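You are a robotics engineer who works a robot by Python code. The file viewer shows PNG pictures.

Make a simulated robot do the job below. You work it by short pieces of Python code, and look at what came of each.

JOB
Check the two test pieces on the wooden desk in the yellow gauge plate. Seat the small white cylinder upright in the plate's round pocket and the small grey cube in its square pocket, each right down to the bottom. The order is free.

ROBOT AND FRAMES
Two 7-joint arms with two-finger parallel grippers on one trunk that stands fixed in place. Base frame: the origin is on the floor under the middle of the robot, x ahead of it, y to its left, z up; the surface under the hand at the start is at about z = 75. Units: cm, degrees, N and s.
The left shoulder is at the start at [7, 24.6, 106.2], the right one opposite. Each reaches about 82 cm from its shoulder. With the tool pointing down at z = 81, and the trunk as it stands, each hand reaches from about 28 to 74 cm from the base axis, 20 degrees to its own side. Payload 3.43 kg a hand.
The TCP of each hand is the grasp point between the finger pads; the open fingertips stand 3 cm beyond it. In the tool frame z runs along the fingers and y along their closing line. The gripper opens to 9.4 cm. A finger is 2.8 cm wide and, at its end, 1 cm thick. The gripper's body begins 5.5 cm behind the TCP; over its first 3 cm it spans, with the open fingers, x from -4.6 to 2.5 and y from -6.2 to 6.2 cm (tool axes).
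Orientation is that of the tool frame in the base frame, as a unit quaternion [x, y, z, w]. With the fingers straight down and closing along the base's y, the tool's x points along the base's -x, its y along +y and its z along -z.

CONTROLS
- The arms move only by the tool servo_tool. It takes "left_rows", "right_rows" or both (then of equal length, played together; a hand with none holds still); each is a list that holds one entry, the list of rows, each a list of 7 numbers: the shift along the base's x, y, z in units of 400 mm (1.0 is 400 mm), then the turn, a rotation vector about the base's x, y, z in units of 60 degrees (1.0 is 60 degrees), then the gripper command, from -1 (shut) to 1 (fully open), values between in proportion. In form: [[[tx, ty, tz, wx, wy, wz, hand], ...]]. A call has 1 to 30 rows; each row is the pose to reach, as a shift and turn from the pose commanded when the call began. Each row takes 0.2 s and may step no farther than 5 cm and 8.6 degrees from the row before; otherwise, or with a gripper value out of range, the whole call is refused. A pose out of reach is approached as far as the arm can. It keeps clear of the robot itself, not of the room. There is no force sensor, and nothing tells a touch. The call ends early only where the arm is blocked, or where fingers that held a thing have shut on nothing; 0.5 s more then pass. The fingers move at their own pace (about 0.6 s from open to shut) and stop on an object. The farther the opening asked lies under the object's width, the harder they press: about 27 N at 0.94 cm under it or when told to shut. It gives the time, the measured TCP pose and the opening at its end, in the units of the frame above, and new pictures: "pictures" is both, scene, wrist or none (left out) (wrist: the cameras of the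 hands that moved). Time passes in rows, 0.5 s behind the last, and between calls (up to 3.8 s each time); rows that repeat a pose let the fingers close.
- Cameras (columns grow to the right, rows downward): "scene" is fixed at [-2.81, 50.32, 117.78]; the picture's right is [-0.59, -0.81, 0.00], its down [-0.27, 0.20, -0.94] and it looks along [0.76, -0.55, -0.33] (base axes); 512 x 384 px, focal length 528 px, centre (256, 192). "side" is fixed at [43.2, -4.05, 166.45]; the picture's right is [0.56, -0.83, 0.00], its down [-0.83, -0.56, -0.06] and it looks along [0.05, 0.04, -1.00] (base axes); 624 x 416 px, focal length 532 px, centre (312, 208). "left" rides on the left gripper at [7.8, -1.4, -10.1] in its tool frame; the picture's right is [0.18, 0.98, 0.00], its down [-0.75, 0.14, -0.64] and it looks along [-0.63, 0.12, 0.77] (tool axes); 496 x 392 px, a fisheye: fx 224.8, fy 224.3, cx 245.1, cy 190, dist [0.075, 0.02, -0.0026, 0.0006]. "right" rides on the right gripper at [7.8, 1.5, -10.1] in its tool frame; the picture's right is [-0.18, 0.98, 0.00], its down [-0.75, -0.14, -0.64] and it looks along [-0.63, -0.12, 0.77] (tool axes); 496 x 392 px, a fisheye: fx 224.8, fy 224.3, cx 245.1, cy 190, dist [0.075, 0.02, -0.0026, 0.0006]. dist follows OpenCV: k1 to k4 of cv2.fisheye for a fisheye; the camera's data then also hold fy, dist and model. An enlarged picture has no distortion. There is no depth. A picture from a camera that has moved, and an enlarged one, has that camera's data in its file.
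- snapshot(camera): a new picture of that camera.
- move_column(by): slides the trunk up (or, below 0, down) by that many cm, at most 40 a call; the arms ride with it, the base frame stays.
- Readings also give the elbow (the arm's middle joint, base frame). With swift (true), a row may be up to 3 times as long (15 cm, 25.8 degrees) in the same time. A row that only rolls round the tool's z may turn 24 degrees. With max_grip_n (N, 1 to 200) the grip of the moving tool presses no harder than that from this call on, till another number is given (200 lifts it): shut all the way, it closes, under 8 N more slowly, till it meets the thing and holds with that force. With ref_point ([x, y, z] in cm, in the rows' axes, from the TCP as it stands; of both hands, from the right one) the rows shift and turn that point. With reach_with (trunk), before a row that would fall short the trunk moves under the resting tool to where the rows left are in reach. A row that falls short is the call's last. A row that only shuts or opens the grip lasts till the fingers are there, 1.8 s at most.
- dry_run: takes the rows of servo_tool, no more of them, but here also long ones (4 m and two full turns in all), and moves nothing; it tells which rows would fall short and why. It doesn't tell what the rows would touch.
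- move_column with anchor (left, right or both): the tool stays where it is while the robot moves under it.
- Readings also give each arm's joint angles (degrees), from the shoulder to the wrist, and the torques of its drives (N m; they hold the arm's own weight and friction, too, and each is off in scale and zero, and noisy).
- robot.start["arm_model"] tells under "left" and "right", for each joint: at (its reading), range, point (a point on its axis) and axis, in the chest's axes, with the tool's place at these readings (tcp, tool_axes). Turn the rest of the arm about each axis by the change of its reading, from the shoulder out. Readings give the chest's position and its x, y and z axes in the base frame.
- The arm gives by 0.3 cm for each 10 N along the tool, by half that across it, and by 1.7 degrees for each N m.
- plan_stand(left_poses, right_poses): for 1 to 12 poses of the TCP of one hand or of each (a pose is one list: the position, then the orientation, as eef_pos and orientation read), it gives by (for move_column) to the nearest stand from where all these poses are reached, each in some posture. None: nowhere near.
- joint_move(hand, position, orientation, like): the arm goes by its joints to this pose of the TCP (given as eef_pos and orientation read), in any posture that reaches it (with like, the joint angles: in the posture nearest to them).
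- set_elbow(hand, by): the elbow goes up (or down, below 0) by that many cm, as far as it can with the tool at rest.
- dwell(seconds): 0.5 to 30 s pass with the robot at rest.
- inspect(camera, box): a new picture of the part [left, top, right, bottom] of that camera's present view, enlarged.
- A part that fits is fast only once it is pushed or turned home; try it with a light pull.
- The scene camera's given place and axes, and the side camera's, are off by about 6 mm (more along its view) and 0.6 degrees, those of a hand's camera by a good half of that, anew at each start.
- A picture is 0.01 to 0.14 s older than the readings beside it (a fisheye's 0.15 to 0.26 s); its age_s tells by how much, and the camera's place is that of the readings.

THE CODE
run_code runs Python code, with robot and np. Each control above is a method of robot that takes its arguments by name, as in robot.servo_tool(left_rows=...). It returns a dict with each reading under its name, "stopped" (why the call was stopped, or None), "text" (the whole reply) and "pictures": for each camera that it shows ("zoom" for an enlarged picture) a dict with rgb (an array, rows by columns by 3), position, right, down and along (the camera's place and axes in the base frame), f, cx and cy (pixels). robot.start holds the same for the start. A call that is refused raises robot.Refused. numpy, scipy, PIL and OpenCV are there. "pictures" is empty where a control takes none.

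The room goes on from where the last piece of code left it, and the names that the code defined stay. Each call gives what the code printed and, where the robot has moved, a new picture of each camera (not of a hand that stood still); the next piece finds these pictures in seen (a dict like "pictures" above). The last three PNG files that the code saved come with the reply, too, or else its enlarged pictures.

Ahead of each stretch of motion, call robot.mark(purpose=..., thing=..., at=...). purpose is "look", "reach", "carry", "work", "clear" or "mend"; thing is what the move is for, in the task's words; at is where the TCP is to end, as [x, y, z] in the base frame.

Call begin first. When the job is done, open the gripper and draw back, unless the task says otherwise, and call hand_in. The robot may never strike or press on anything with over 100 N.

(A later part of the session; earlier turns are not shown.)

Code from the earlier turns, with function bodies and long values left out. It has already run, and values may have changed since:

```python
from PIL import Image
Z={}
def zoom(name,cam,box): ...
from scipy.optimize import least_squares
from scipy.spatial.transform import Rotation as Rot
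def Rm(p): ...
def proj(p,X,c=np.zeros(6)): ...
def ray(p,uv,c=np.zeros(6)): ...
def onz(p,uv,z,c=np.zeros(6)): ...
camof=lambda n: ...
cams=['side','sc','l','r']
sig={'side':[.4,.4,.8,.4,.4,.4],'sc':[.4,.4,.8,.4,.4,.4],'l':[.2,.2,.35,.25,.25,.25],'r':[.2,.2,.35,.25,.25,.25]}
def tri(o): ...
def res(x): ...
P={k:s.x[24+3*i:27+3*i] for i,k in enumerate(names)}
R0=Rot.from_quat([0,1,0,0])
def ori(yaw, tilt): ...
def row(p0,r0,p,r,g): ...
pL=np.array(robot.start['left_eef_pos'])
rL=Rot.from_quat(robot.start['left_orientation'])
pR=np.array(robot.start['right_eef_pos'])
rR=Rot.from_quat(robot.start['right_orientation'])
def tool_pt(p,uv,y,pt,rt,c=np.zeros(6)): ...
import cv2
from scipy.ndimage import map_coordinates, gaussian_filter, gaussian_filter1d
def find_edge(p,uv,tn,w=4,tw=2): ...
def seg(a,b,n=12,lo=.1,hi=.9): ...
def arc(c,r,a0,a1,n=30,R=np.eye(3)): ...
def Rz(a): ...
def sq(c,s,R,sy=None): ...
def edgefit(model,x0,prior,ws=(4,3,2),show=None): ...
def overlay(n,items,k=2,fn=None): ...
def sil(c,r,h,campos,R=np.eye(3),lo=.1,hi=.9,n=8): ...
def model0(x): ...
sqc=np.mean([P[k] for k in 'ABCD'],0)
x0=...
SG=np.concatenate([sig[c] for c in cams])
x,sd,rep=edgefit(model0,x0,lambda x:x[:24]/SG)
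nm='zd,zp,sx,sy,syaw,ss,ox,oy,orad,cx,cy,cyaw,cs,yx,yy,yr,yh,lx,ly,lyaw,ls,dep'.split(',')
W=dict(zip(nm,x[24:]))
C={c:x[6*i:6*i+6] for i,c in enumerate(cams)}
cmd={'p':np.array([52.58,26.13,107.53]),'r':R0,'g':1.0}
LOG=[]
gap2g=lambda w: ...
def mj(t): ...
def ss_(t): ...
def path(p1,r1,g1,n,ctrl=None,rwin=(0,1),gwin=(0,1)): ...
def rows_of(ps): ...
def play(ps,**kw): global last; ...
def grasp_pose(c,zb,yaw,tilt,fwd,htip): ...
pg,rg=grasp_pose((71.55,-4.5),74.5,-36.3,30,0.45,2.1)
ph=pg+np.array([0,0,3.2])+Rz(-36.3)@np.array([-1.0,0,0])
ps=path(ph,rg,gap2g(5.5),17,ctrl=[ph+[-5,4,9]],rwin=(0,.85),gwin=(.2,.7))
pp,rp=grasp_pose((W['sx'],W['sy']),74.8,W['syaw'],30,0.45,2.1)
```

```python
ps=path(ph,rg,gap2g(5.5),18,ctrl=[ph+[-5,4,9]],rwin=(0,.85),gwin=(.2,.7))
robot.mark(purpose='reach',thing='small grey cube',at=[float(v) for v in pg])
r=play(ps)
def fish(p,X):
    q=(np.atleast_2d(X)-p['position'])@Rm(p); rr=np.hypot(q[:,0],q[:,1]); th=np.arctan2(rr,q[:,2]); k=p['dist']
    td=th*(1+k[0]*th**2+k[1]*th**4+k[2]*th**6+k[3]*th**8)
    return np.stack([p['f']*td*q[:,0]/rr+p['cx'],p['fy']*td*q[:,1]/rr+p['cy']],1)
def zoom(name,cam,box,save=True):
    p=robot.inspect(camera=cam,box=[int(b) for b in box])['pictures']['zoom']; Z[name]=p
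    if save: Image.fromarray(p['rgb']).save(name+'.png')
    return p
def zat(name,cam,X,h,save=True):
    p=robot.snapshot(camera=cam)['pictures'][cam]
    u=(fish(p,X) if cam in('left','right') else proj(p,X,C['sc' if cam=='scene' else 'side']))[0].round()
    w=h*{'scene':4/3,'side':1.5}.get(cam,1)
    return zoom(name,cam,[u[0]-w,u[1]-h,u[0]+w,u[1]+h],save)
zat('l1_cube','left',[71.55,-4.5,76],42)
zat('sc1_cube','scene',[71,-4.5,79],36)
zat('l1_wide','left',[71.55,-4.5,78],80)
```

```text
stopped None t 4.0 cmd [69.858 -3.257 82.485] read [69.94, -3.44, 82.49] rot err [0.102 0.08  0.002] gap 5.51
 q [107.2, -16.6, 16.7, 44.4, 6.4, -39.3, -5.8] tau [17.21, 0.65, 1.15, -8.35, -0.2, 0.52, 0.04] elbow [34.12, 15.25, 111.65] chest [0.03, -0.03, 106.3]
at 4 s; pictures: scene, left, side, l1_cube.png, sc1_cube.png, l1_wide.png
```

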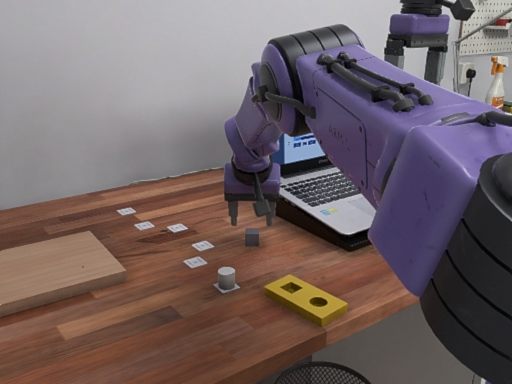

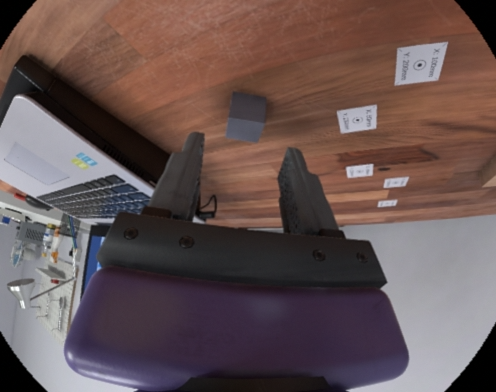

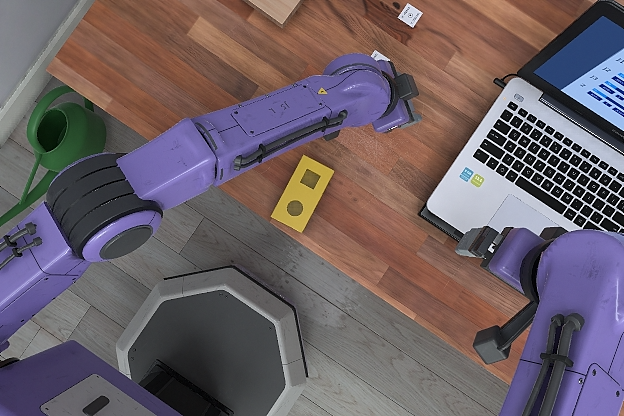

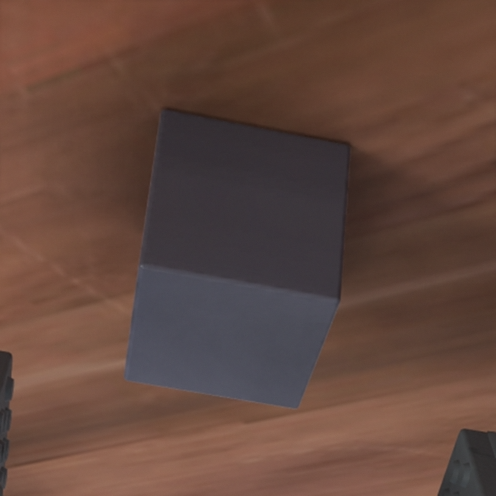

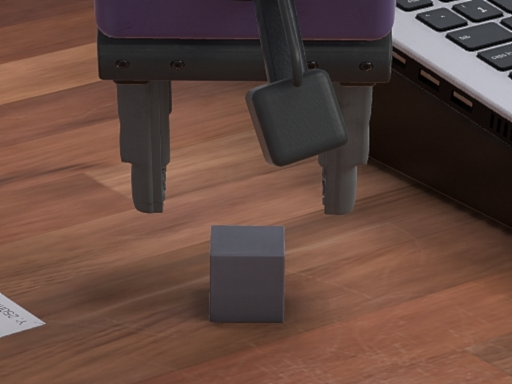

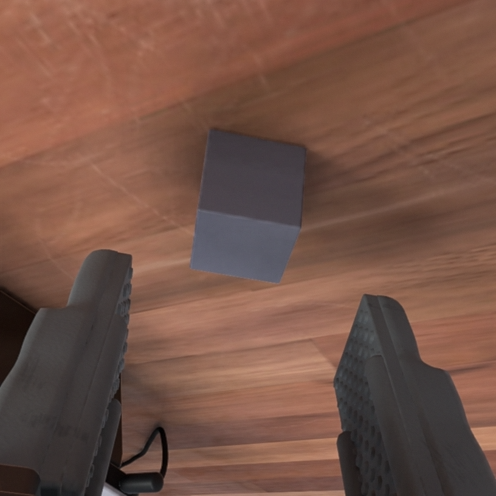

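```python
camR=np.array([[0.1835,0.983,0.0],[-0.753,0.1406,-0.6428],[-0.6319,0.118,0.766]]).T
u_,s_,vt_=np.linalg.svd(camR);camR=u_@vt_
camP=np.array([7.8,-1.45,-10.1])
def setcam(n,p,r):
    Z[n].setdefault('given',(Z[n]['position'].copy(),Rm(Z[n])))
    M=r.as_matrix()@camR
    Z[n]['position']=p+r.apply(camP);Z[n]['right'],Z[n]['down'],Z[n]['along']=M.T
T=[(np.array([52.58,26.13,107.53]),R0),(cmd['p'].copy(),cmd['r'])]
for n in ['l_plate','l_cyl','l_cube','l_f1','l_f2']: setcam(n,*T[0])
for n in ['l1_cube','l1_wide']: setcam(n,*T[1])
print(Z['l1_cube']['given'][0],Z['l1_cube']['position'],np.degrees(Rot.from_matrix(Z['l1_cube']['given'][1].T@Rm(Z['l1_cube'])).as_rotvec()))
def lcorr(n,k,dT,cl):
    # camera correction (in nominal camera axes) from tool pose error dT (base axes) and mount error cl
    p,r=T[k]; r2=Rot.from_rotvec(np.radians(dT[3:]))*r
    pos=p+dT[:3]+r2.apply(camP+camR@cl[:3]); M=r2.as_matrix()@camR@Rot.from_rotvec(np.radians(cl[3:])).as_matrix()
    N=Rm(Z[n]); return np.concatenate([N.T@(pos-Z[n]['position']),np.degrees(Rot.from_matrix(N.T@M).as_rotvec())])
fobs=[('l_f1',0,1,-1,9.4,(327,119)),('l_f1',0,-1,-1,9.4,(331,313)),('l_f2',0,1,1,9.4,(198,93)),('l_f2',0,-1,1,9.4,(123,265)),
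('sc_f2',0,-1,-1,9.4,(201,286)),('sc_f2',0,1,-1,9.4,(271,311)),
('l1_wide',1,1,-1,5.5,(132,255)),('l1_wide',1,1,1,5.5,(363.5,293.5)),('l1_wide',1,-1,1,5.5,(333.5,382)),('l1_cube',1,1,1,5.5,(461,428.5)),('l1_cube',1,1,-1,5.5,(12,353)),
('sc1_cube',1,1,1,5.5,(163,212.5)),('sc1_cube',1,1,-1,5.5,(324,214))]
def unpack(x): return x[:46],x[46:52],x[52:58],x[58:]
def model1(x):
    a,d0,d1,f=unpack(x); cl=a[12:18]; b=a.copy(); b[12:18]=lcorr('l_plate',0,d0,cl)
    E=model0(b); w=dict(zip(nm,a[24:]))
    K=sq(np.array([w['cx'],w['cy'],w['zd']+w['cs']]),w['cs'],Rz(w['cyaw'])); Kb=[k-[0,0,w['cs']] for k in K]
    c=lcorr('l1_cube',1,d1,cl)
    E+=[('l1_cube',c,e) for e in [seg(K[i],K[(i+1)%4]) for i in range(4)]+[seg(K[2],Kb[2]),seg(K[3],Kb[3]),seg(Kb[2],Kb[3])]]
    return E
def prior1(x,show=False):
    a,d0,d1,f=unpack(x); r=[a[:24]/SG,(d0[:3]+d1[:3])/2/0.08,(d0[:3]-d1[:3])/0.08,d0[3:]/0.15,d1[3:]/0.15,(f-[1.38,3.1,0.05,0])/[.1,.1,.1,.04]]
    for n,k,sx,sy,g,uv in fobs:
        d=[d0,d1][k]; X=T[k][0]+d[:3]+(Rot.from_rotvec(np.radians(d[3:]))*T[k][1]).apply([sx*f[0]+f[3],sy*(g/2+f[2]),f[1]])
        c=a[6:12] if n.startswith('sc') else lcorr(n,k,d,a[12:18])
        r.append((proj(Z[n],X,c)[0]-uv)/(1. if n.startswith('sc') else 1.5))
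        if show: print(n,r[-1])
    return np.concatenate(r)
x1=np.concatenate([x,np.zeros(12),[1.38,3.1,0.05,0]])
# coarse step by hand-picked corners first
cobs=[(0,0,(298,408)),(1,0,(125,380)),(2,0,(140,265)),(3,0,(340,298)),(2,1,(161,109)),(3,1,(350,143))]
def prior1c(x):
    a,d0,d1,f=unpack(x); w=dict(zip(nm,a[24:])); K=sq(np.array([w['cx'],w['cy'],w['zd']+w['cs']]),w['cs'],Rz(w['cyaw'])); c=lcorr('l1_cube',1,d1,a[12:18])
    return np.concatenate([prior1(x)]+[proj(Z['l1_cube'],K[i]-[0,0,b*w['cs']],c)[0]-uv for i,b,uv in cobs])
x1,sd,rep=edgefit(lambda x:model1(x)[:-7],x1,prior1c,ws=(5,))
x1,sd,rep=edgefit(model1,x1,prior1,ws=(3,))
W=dict(zip(nm,x1[24:46]))
for k,v,e in zip(nm,x1[24:],sd[24:]): print(k,round(v,3),round(e,3))
C={c:x1[6*i:6*i+6] for i,c in enumerate(cams)};print(C);print(rep[-7:]);print(unpack(x1)[1:]);prior1(x1,True)
overlay('l1_cube',model1(x1))
```

```text
[59.58  2.54 87.31] [59.485  2.563 87.332] [-0.289  0.11  -0.024]
zd 74.941 0.118
zp 76.555 0.116
sx 51.767 0.085
sy 2.108 0.079
syaw 6.402 0.165
ss 2.672 0.006
ox 46.204 0.086
oy 1.482 0.08
orad 1.376 0.003
cx 70.965 0.092
cy -4.296 0.084
cyaw -36.263 0.13
cs 2.617 0.006
yx 60.317 0.085
yy 8.615 0.077
yr 1.37 0.003
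yh 2.791 0.008
lx 60.318 0.086
ly 8.619 0.078
lyaw -2.512 0.156
ls 3.217 0.011
dep 1.198 0.005
{'side': array([-0.036, -0.009,  0.082, -0.056,  0.011,  0.002]), 'sc': array([ 0.367, -0.709, -0.44 , -0.243,  0.559, -0.532]), 'l': array([ 0.078,  0.006, -0.428,  0.42 ,  0.065,  0.23 ]), 'r': array([ 0.312, -0.255,  0.265, -0.165,  0.132, -0.135])}
[('l1_cube', 12, 0.26, 0.39), ('l1_cube', 12, -0.08, 0.16), ('l1_cube', 12, 0.2, 0.38), ('l1_cube', 12, 0.47, 0.7), ('l1_cube', 12, 0.05, 0.48), ('l1_cube', 12, 2.55, 0.76), ('l1_cube', 12, 0.05, 0.19)]
(array([ 0.023, -0.04 ,  0.043, -0.009, -0.24 ,  0.037]), array([ 0.014, -0.04 , -0.023,  0.421,  0.278, -0.028]), array([ 1.373,  3.109,  0.092, -0.004]))
l_f1 [-0.374  0.523]
l_f1 [-0.294 -0.633]
l_f2 [-0.075 -0.8  ]
l_f2 [-0.51   0.083]
sc_f2 [-0.028 -1.735]
sc_f2 [-0.42   1.157]
l1_wide [0.092 0.05 ]
l1_wide [0.003 0.159]
l1_wide [-0.132 -0.224]
l1_cube [0.174 0.316]
l1_cube [0.177 0.629]
sc1_cube [-0.95   0.516]
sc1_cube [-0.19  1.17]
at 4 s; pictures: l1_cube_o.png
```

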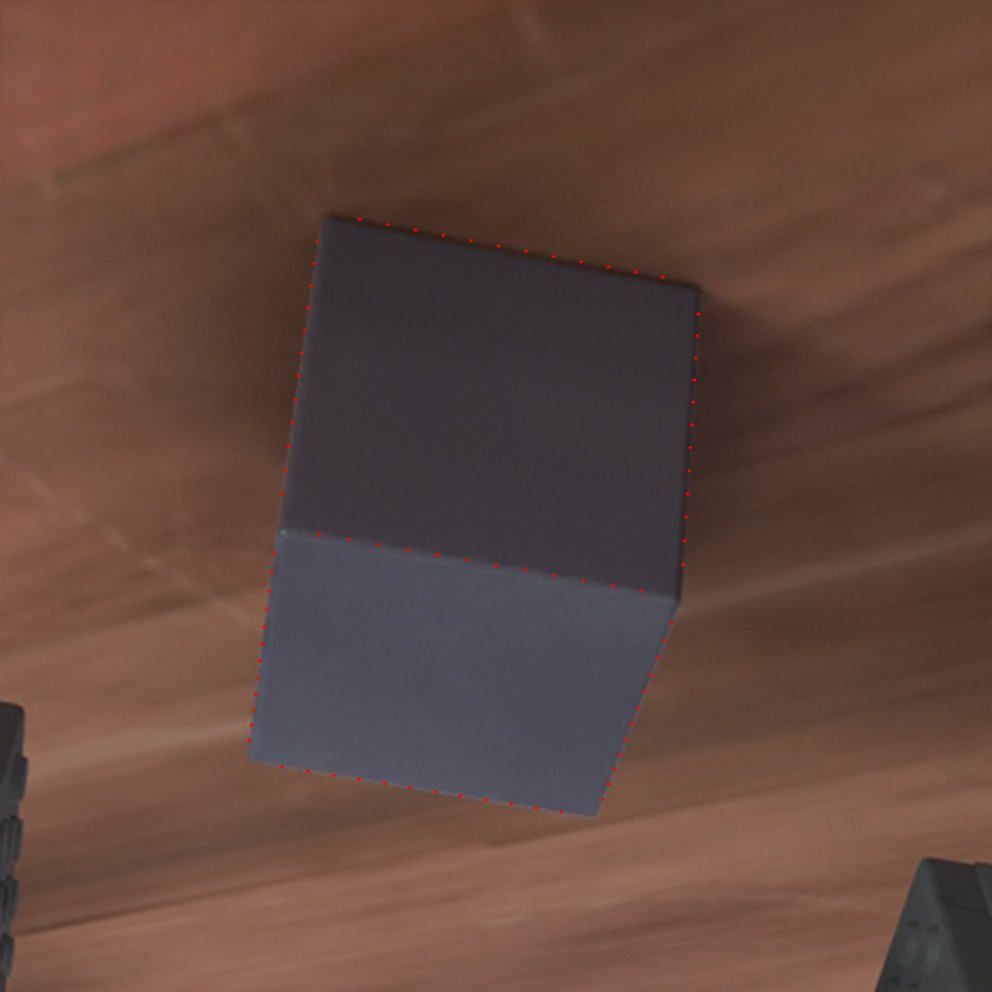

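```python
d1=unpack(x1)[2]
pg,rg=grasp_pose((W['cx'],W['cy']),W['zd'],-36.3,30,0.45,2.1)
pg=pg-d1[:3]
robot.mark(purpose='reach',thing='small grey cube',at=[float(v) for v in pg])
ps=path(pg,rg,gap2g(4.0),6,ctrl=[pg+[0,0,1.2]],gwin=(.3,1))
ps+=[(pg,rg,-1.0)]
r=play(ps,max_grip_n=15)
zat('l2_cube','left',[W['cx'],W['cy'],76.3],50)
zat('sc2_cube','scene',[W['cx'],W['cy'],77],32)
```

```text
stopped None t 6.7 cmd [70.065 -3.605 79.749] read [70.04, -3.66, 79.72] rot err [-0.142  0.044 -0.045] gap 2.58
 q [102.2, -17.4, 15.7, 40.4, 5.7, -38.0, -6.5] tau [18.16, -0.01, 1.02, -8.07, -0.21, 0.47, 0.01] elbow [34.3, 14.85, 109.04] chest [0.03, -0.01, 106.29]
at 7 s; pictures: scene, left, side, l2_cube.png, sc2_cube.png
```

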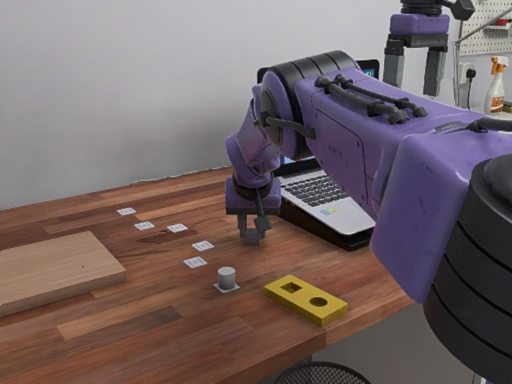

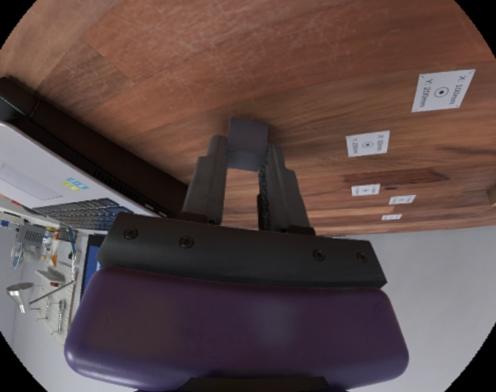

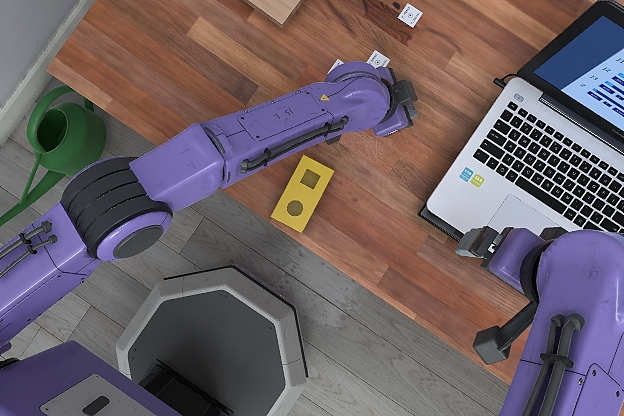

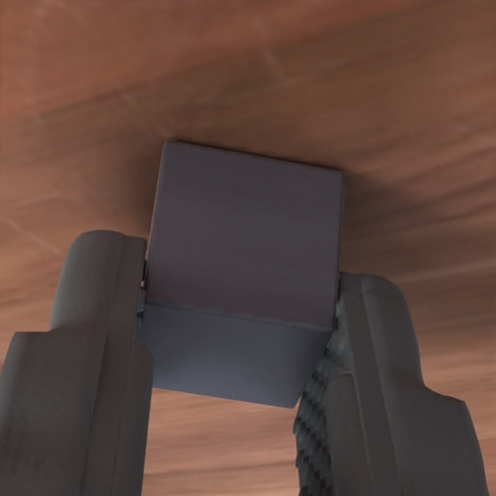

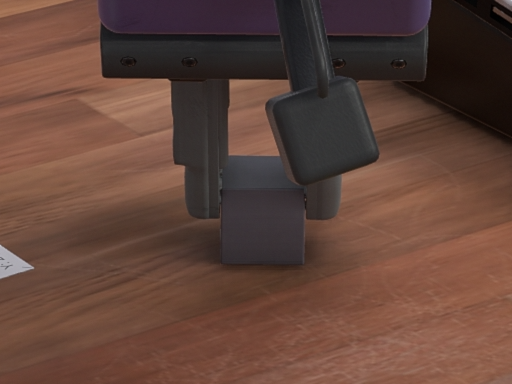

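```python
T.append((cmd['p'].copy(),cmd['r'])); setcam('l2_cube',*T[2])
pp,rp=grasp_pose((W['sx'],W['sy']),W['zp']+0.5,6.38,30,0.45,2.1)
pp=pp-d1[:3]
ps=path(pp,rp,-1.0,16,ctrl=[pg+[-1,0.5,7],pp+[0,0,6]],rwin=(.12,.85))
print(robot.dry_run(left_rows=rows_of(ps))['text'])
robot.mark(purpose='carry',thing='small grey cube',at=[float(v) for v in pp])
r=play(ps)
T.append((cmd['p'].copy(),cmd['r']))
S0=np.array([W['sx'],W['sy'],W['zp']])
zat('l3','left',S0+[0,0,1],50); setcam('l3',*T[3])
zat('l3w','left',S0+[-3,0,0],85,False); setcam('l3w',*T[3])
zat('sc3','scene',S0+[-1,0,1],32)
zat('r3','right',S0+[-1,0,1],32)
```

```text
every row is in reach
stopped None t 11.6 cmd [50.661  2.025 81.863] read [50.65, 2.02, 81.7] rot err [-0.062  0.171  0.014] gap 2.58
 q [127.4, -0.1, 41.2, 106.2, -82.4, -51.5, 124.3] tau [12.0, 1.77, 4.86, -4.96, -0.62, -0.15, 0.01] elbow [31.31, 22.81, 121.73] chest [0.03, -0.01, 106.24]
at 12 s; pictures: scene, left, side, l3.png, sc3.png, r3.png
```

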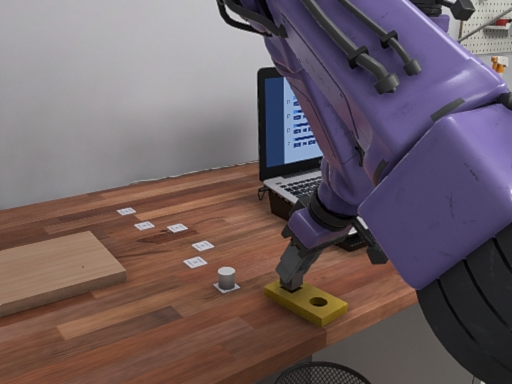

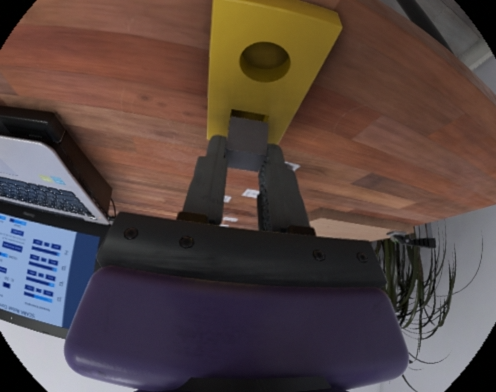

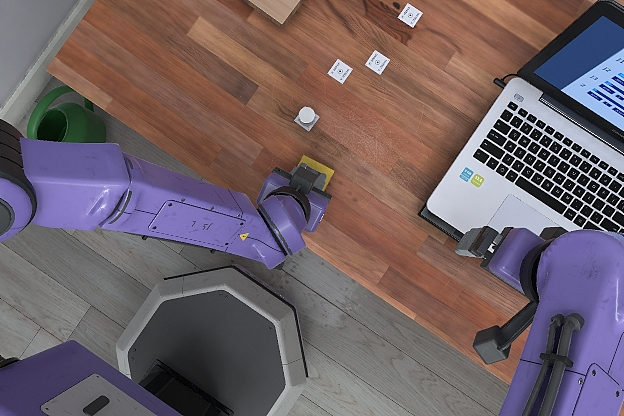

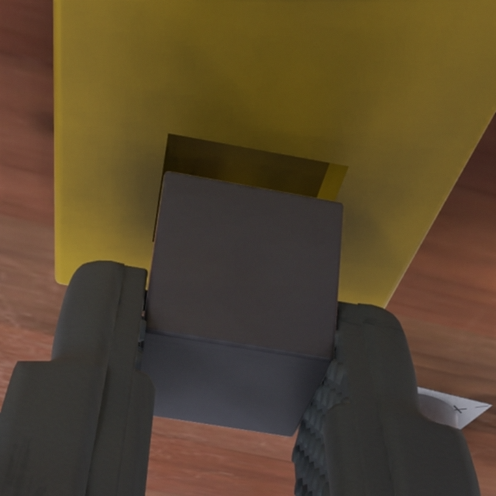

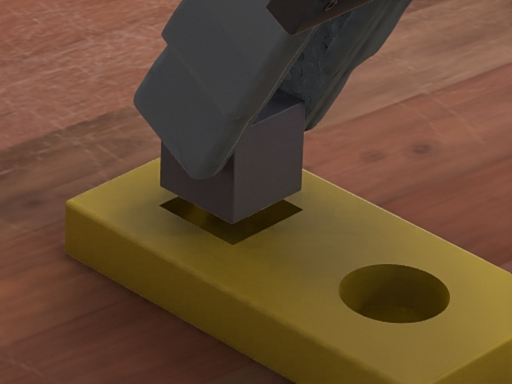

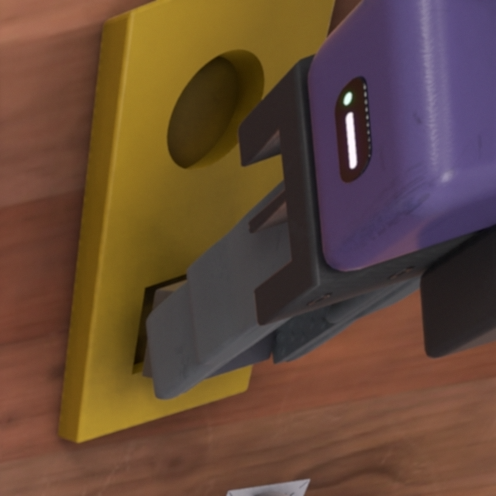

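```python
O0=np.array([W['ox'],W['oy'],W['zp']])
zat('l3o','left',O0,42,False); setcam('l3o',*T[3])
PY=6.41; RP=Rz(PY)
def cube_edge(c,R,s,rho,a,b,cam,n=10,lo=.1,hi=.9):
    h=s/2-rho; A=c+R@(np.array(a)*h); B=c+R@(np.array(b)*h)
    nn=np.cross(B-A,(A+B)/2-cam); nn/=np.linalg.norm(nn)
    if nn@((A+B)/2-c)<0: nn=-nn
    return seg(A+rho*nn,B+rho*nn,n,lo,hi)
def mk_model_cube(k,ln,lo_,sn,rn):
  def m(x):
    dT=x[:6]; off=x[6:9]; R=RP@Rot.from_rotvec(np.radians(x[9:12])).as_matrix(); s,rho,ss,orad=x[12:16]
    cs=C['sc']+np.r_[0,0,0,x[16:18],0]; cr=C['r']+np.r_[0,0,0,x[18:20],0]
    c=S0+RP@off+R[:,2]*s/2; cl=lcorr(ln,k,dT,C['l']); S=sq(S0,ss,RP); E=[]
    E+=[(ln,cl,seg(S[2],S[3])),(ln,cl,seg(S[2],S[1],8,.05,.3)),(ln,cl,seg(S[3],S[0],6,.05,.22)),(lo_,cl,arc(O0,orad,0,350,36))]
    E+=[(sn,cs,seg(S[2],S[3])),(sn,cs,seg(S[3],S[0])),(sn,cs,seg(S[0],S[1],4,.1,.25)),(sn,cs,seg(S[2],S[1],4,.1,.25)),(sn,cs,arc(O0,orad,0,350,36))]
    E+=[(rn,cr,seg(S[1],S[2])),(rn,cr,seg(S[2],S[3],6,.1,.5)),(rn,cr,arc(O0,orad,120,380,26))]
    pc=Z[ln]['position']
    E+=[(ln,cl,cube_edge(c,R,s,rho,a,b,pc,10,l,h)) for a,b,l,h in [((-1,-1,-1),(-1,1,-1),.1,.8),((-1,-1,-1),(-1,-1,1),.45,.55),((-1,1,-1),(-1,1,1),.1,.6),((1,-1,1),(1,1,1),.25,.9)]]
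    pc=Z[sn]['position']
    E+=[(sn,cs,cube_edge(c,R,s,rho,a,b,pc,10,l,h)) for a,b,l,h in [((-1,-1,-1),(-1,1,-1),.1,.9),((-1,1,-1),(1,1,-1),.1,.9),((1,1,-1),(1,1,1),.08,.5),((-1,-1,-1),(-1,-1,1),.08,.65)]]
    return E
  return m
def pr_cube(x): return np.r_[x[:3]/.2,x[3:6]/.5,x[9:12]/1.,(x[12:16]-[2.62,.04,2.675,1.378])/[.02,.02,.01,.01],x[16:20]/.02]
m3=mk_model_cube(3,'l3','l3o','sc3','r3')
def coarse(x):
    S=sq(S0,2.675,RP); cl=lcorr('l3',3,x[:6],C['l']); R=RP@Rot.from_rotvec(np.radians(x[9:12])).as_matrix(); K=sq(S0+RP@x[6:9],2.6,R)
    return np.r_[pr_cube(x),proj(Z['l3'],S[2],cl)[0]-(168,133),proj(Z['l3'],S[3],cl)[0]-(349,166),proj(Z['l3'],K[2],cl)[0]-(163,171),proj(Z['l3'],K[3],cl)[0]-(344,203),
      proj(Z['sc3'],K[3],C['sc'])[0]-(233,224),proj(Z['sc3'],K[2],C['sc'])[0]-(302,189),proj(Z['sc3'],K[0],C['sc'])[0]-(160,186)]
x3=least_squares(coarse,np.r_[np.zeros(8),.5,0,0,0,2.62,.04,2.675,1.378,0,0,0,0]).x;print(x3)
x3,sd,rep=edgefit(m3,x3,pr_cube,ws=(5,3,2))
print('dT',x3[:6],'\noff',x3[6:9],sd[6:9],'\nrot',x3[9:12],sd[9:12],'\n',x3[12:],rep)
for n in ['l3','l3o','sc3']: overlay(n,m3(x3))
```

```text
[ 0.089  0.002 -0.084 -0.047 -0.09   0.001  0.035 -0.003  0.586 -0.113  0.394  0.222  2.62   0.04   2.675  1.378  0.     0.     0.     0.   ]
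dT [-0.055 -0.024  0.009 -0.066 -0.422 -0.015] 
off [ 0.051 -0.     0.552] [0.009 0.009 0.008] 
rot [-0.207  0.087 -0.183] [0.225 0.271 0.335] 
 [ 2.633  0.047  2.676  1.377  0.002 -0.002 -0.017 -0.017] [('l3', 12, 0.31, 0.07), ('l3', 8, 0.08, 0.03), ('l3', 6, -0.06, 0.01), ('l3o', 36, -0.04, 0.15), ('sc3', 12, -0.16, 0.05), ('sc3', 12, -0.07, 0.09), ('sc3', 4, -0.1, 0.08), ('sc3', 4, 0.02, 0.06), ('sc3', 36, 0.03, 0.13), ('r3', 12, 0.07, 0.12), ('r3', 6, -0.23, 0.11), ('r3', 25, 0.04, 0.3), ('l3', 10, -0.24, 0.13), ('l3', 10, -0.04, 0.36), ('l3', 10, 0.02, 0.04), ('l3', 10, -0.05, 0.12), ('sc3', 10, 0.5, 0.28), ('sc3', 10, 0.44, 0.33), ('sc3', 10, -0.14, 0.09), ('sc3', 10, -0.01, 0.08)]
at 12 s; pictures: l3_o.png, l3o_o.png, sc3_o.png
```

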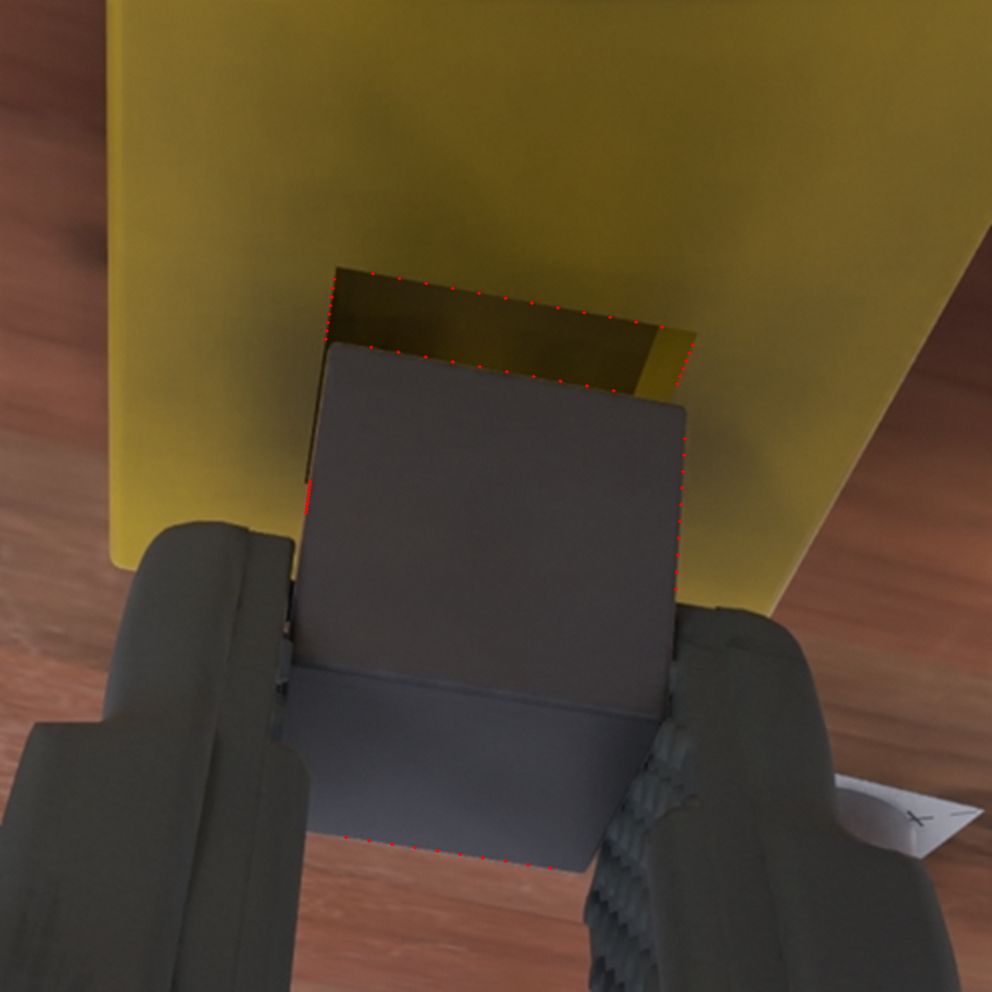

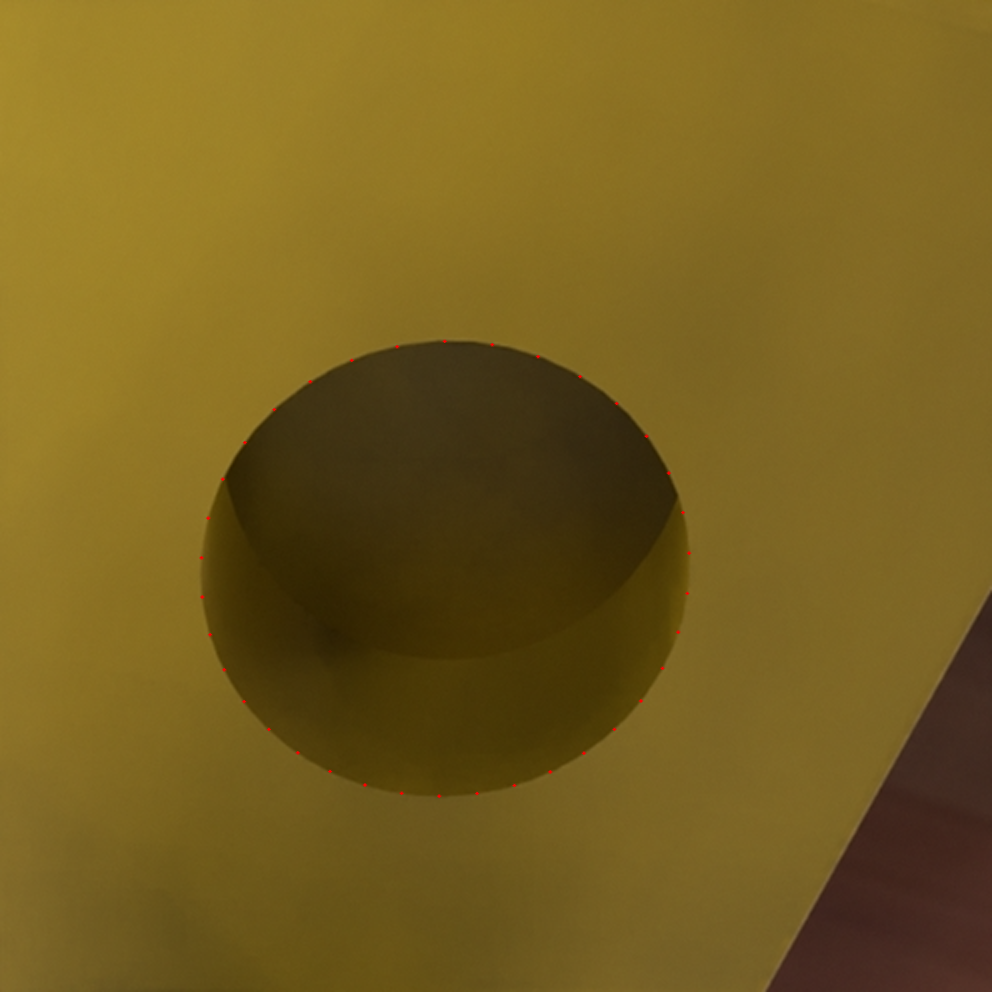

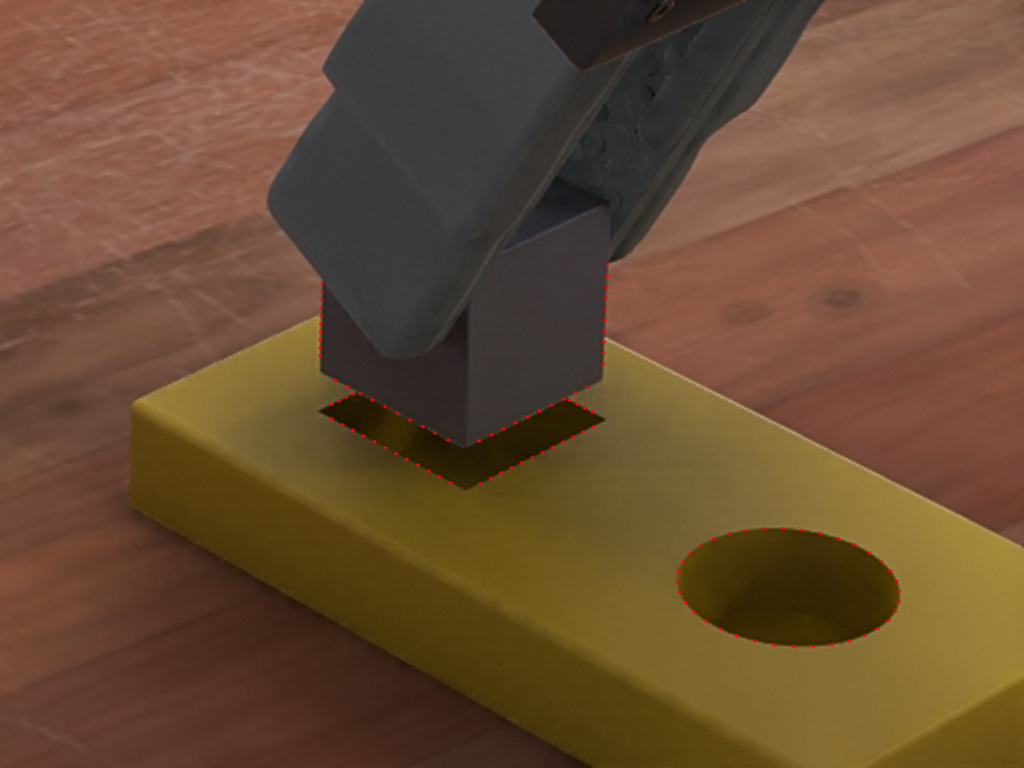

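```python
def about(piv,rv_deg,d):
    dr=Rot.from_rotvec(np.radians(rv_deg)); return piv+dr.apply(cmd['p']-piv)+d, dr*cmd['r']
piv=S0+RP@x3[6:9]
p1,r1=about(piv,RP@np.array([0.1,0,0.08]),RP@np.array([-0.051,0,-0.43]))
robot.mark(purpose='carry',thing='small grey cube',at=[float(v) for v in p1-[0,0,1.32]])
r=play(path(p1,r1,-1.0,3))
def look_cube(tag,x0):
    T.append((cmd['p'].copy(),cmd['r'])); k=len(T)-1
    zat('l'+tag,'left',S0+[0,0,1],46); setcam('l'+tag,*T[k])
    zat('lo'+tag,'left',O0,42,False); setcam('lo'+tag,*T[k])
    zat('sc'+tag,'scene',S0+[-1,0,1],32); zat('r'+tag,'right',S0+[-1,0,1],32,False)
    return k
k=look_cube('4',x3)
m4a=mk_model_cube(k,'l4','lo4','sc4','r4')
m4=lambda x:[e for i,e in enumerate(m4a(x)) if i not in (1,2,6,7,9,10,11)]
x4=x3.copy();x4[6:9]=[0,0,.12]
pr4=lambda x:np.r_[pr_cube(x),(x[12:16]-x3[12:16])/.002,(x[3:6]-x3[3:6])/.1,(x[9:12]-x3[9:12]-[.1,0,.08])/.15]
x4,sd,rep=edgefit(m4,x4,pr4,ws=(2.5,2,1.5))
print('dT',x4[:6],'\noff',x4[6:9],sd[6:9],'\nrot',x4[9:12],sd[9:12],'\n',x4[12:],rep)
for n in ['l4','sc4']: overlay(n,m4(x4))
```

```text
stopped None t 12.4 cmd [50.611  2.01  81.433] read [50.66, 2.02, 81.39] rot err [-0.125  0.051 -0.178] gap 2.58
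 q [127.0, -0.5, 40.9, 106.0, -82.9, -51.2, 124.7] tau [11.6, 1.89, 4.66, -5.15, -0.63, -0.14, 0.03] elbow [31.35, 22.21, 121.68] chest [0.03, -0.02, 106.24]
dT [-0.01  -0.029  0.13  -0.094 -0.428  0.059] 
off [ 0.033 -0.01   0.257] [0.008 0.007 0.006] 
rot [-0.188  0.058 -0.115] [0.113 0.126 0.128] 
 [ 2.633  0.047  2.677  1.377  0.002 -0.002  0.     0.   ] [('l4', 12, 0.66, 0.15), ('lo4', 36, -0.05, 0.16), ('sc4', 12, -0.17, 0.06), ('sc4', 12, -0.08, 0.08), ('sc4', 36, 0.03, 0.16), ('l4', 10, -0.21, 0.06), ('l4', 10, 0.12, 0.14), ('l4', 10, -0.08, 0.05), ('l4', 10, -0.1, 0.12), ('sc4', 9, 0.67, 0.04), ('sc4', 9, 0.7, 0.12), ('sc4', 10, -0.23, 0.06), ('sc4', 10, -0.0, 0.08)]
at 12 s; pictures: scene, left, side, sc4.png, l4_o.png, sc4_o.png
```

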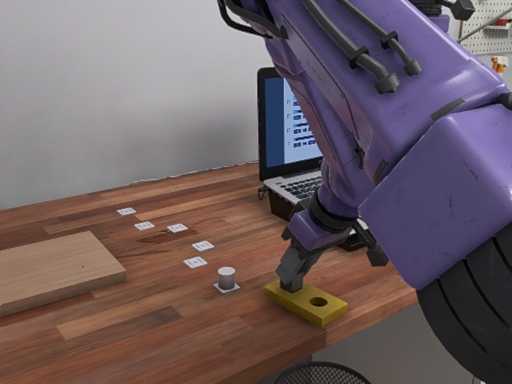

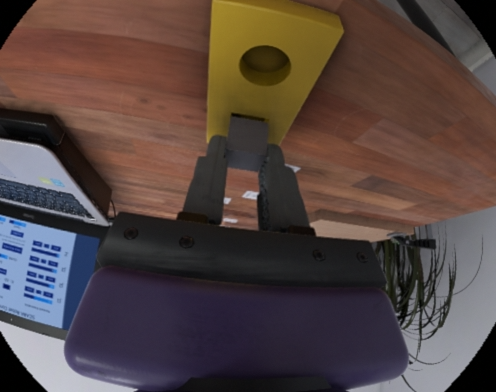

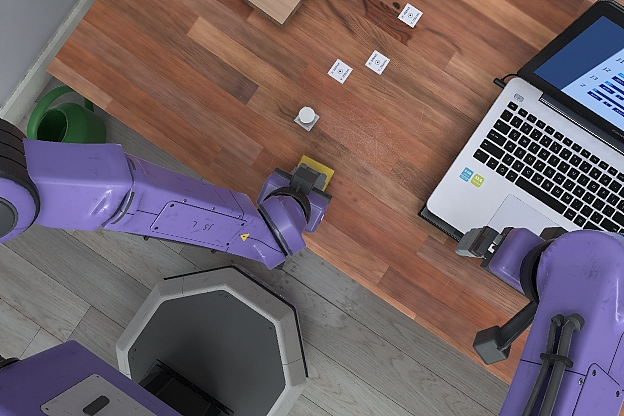

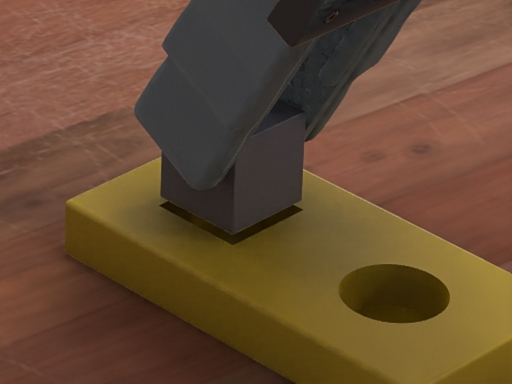

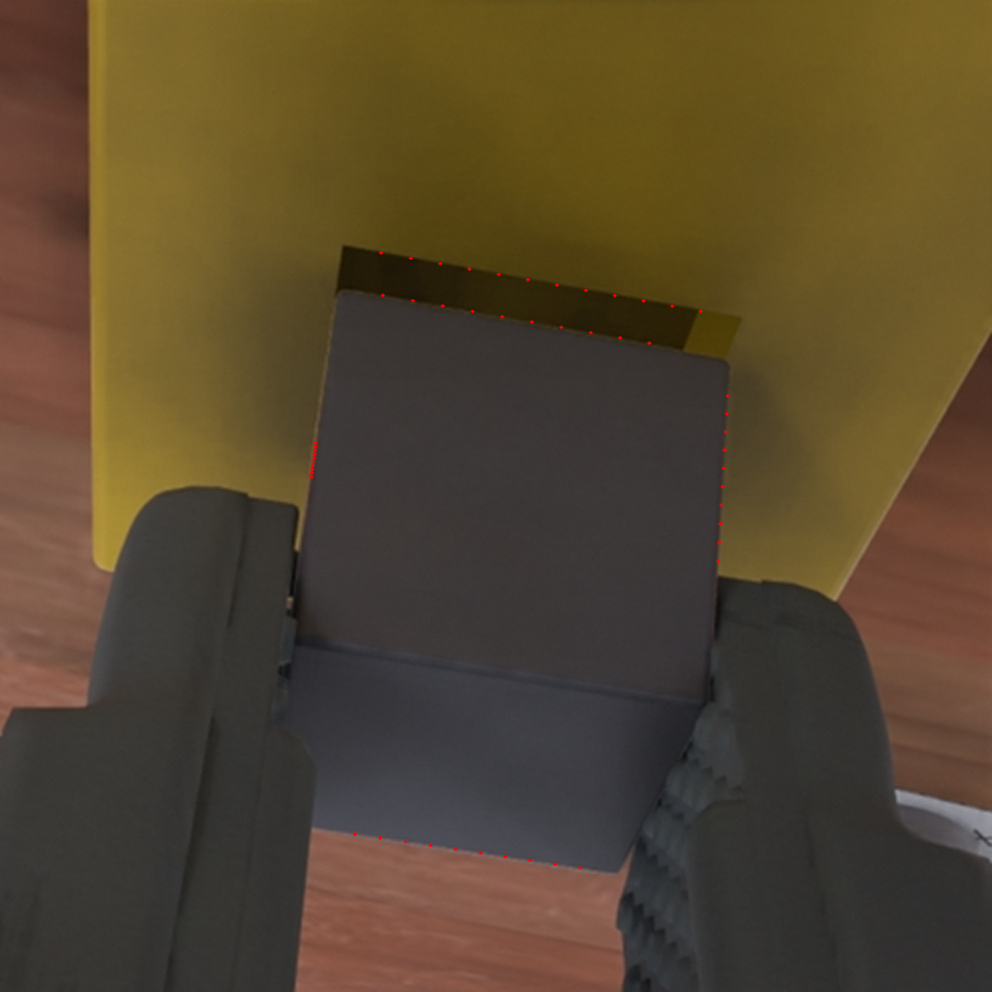

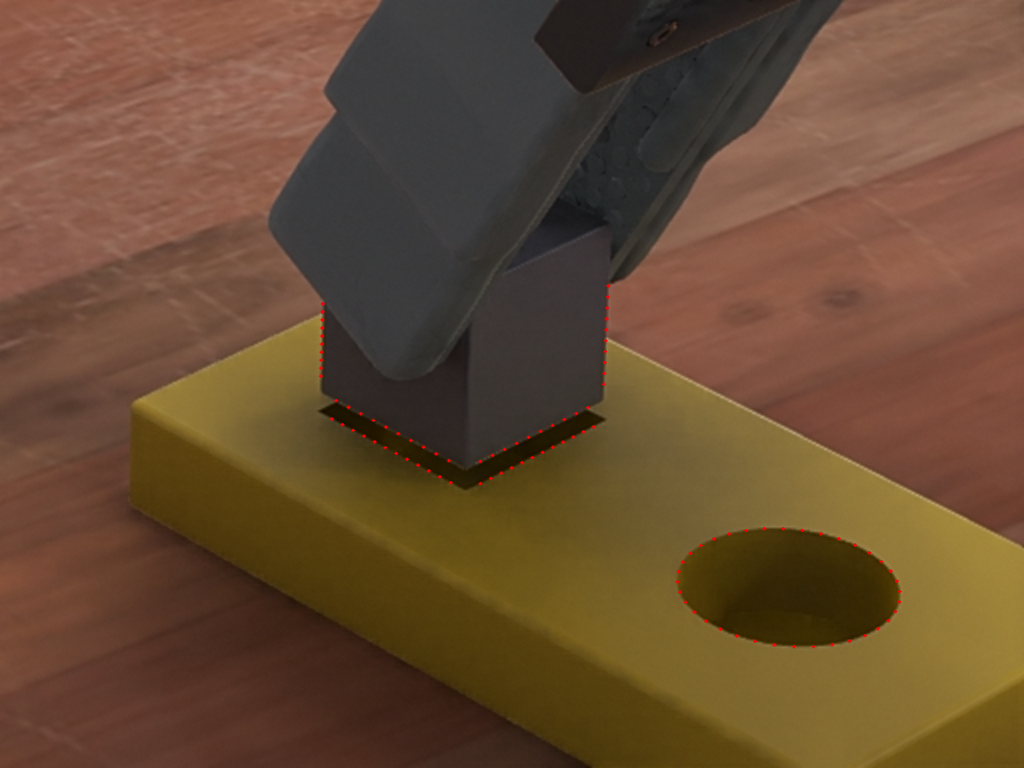

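```python
k=look_cube('5',x4)
m5a=mk_model_cube(k,'l5','lo5','sc5','r5')
def m5(x):
    E=[e for i,e in enumerate(m5a(x)) if i not in (1,2,6,7,9,10,11)]
    S=sq(S0,x[14],RP); cl=E[0][1]
    return E+[('l5',cl,seg(S[2],S[1],5,.04,.15)),('l5',cl,seg(S[3],S[0],5,.04,.15))]
x5,sd,rep=edgefit(m5,x4,pr4,ws=(4,2,1.5))
print('dT',x5[:6],'\noff',x5[6:9],sd[6:9],'\nrot',x5[9:12],sd[9:12],'\n',x5[12:],rep)
print(robot.snapshot(camera='left')['text'])
```

```text
dT [-0.009 -0.04   0.131 -0.11  -0.417 -0.098] 
off [ 0.043 -0.021  0.25 ] [0.006 0.004 0.005] 
rot [-0.162  0.022 -0.123] [0.112 0.126 0.128] 
 [ 2.634  0.046  2.676  1.377  0.002 -0.002  0.     0.   ] [('l5', 12, 0.69, 0.06), ('lo5', 36, -0.04, 0.16), ('sc5', 12, -0.17, 0.06), ('sc5', 12, -0.07, 0.1), ('sc5', 36, 0.03, 0.16), ('l5', 10, -0.18, 0.11), ('l5', 10, 0.09, 0.14), ('l5', 10, -0.06, 0.07), ('l5', 10, -0.13, 0.12), ('sc5', 9, 0.67, 0.05), ('sc5', 9, 0.74, 0.13), ('sc5', 10, -0.21, 0.08), ('sc5', 10, 0.03, 0.08), ('l5', 5, 0.13, 0.04), ('l5', 5, 0.03, 0.04)]
taken
at 12 s; pictures: l5.png, sc5.png
```

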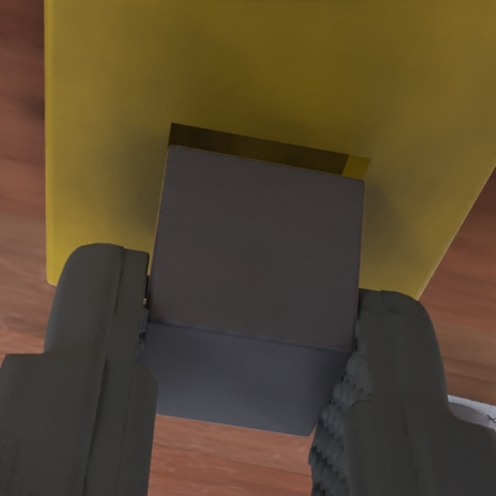

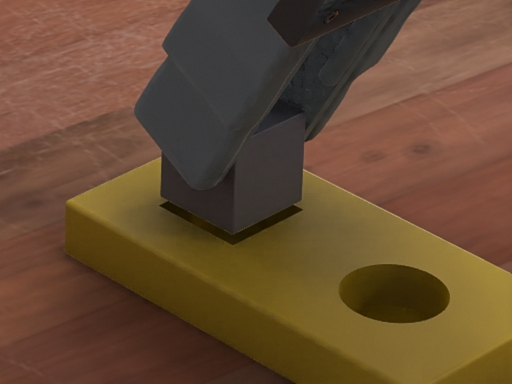

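```python
p1=cmd['p']+RP@np.array([-0.04,0.018,-0.2])
r=play(path(p1,cmd['r'],-1.0,3))
k=look_cube('6',x5)
def mk(k,t,drop):
    ma=mk_model_cube(k,'l'+t,'lo'+t,'sc'+t,'r'+t)
    def m(x):
        E=[e for i,e in enumerate(ma(x)) if i not in drop]
        S=sq(S0,x[14],RP); cl=E[0][1]
        return E+[('l'+t,cl,seg(S[2],S[1],3,.03,.06)),('l'+t,cl,seg(S[3],S[0],3,.03,.06))]
    return m
m6=mk(k,'6',(1,2,4,5,6,7,9,10,11,16,17))
x6=x5.copy();x6[6:9]=[0,0,.05]
x6,sd,rep=edgefit(m6,x6,pr4,ws=(4,2,1.5))
print('dT',x6[:6],'\noff',x6[6:9],sd[6:9],'\nrot',x6[9:12],sd[9:12],'\n',x6[12:],rep)
for n in ['l6','sc6']: overlay(n,m6(x6))
```

```text
stopped None t 13.1 cmd [50.569  2.023 81.233] read [50.61, 1.98, 81.28] rot err [-0.125  0.051 -0.178] gap 2.58
 q [126.9, -0.6, 40.7, 106.2, -83.3, -51.0, 125.1] tau [10.78, 1.68, 4.08, -5.0, -0.43, -0.18, -0.02] elbow [31.56, 22.25, 121.82] chest [0.02, -0.02, 106.24]
dT [-0.055  0.023  0.122 -0.111 -0.496 -0.129] 
off [-0.042  0.059  0.048] [0.007 0.005 0.006] 
rot [0.061 0.132 0.059] [0.115 0.127 0.132] 
 [ 2.635  0.047  2.675  1.376 -0.001  0.002  0.     0.   ] [('l6', 12, 0.06, 0.12), ('lo6', 36, -0.01, 0.18), ('sc6', 36, 0.03, 0.09), ('l6', 10, -0.03, 0.11), ('l6', 10, -0.51, 0.06), ('l6', 10, 0.57, 0.25), ('l6', 10, 0.05, 0.05), ('sc6', 10, -0.05, 0.1), ('sc6', 10, 0.2, 0.09), ('l6', 3, 0.41, 0.01), ('l6', 2, -0.61, 0.7)]
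at 13 s; pictures: scene, side, sc6.png, l6_o.png, sc6_o.png
```

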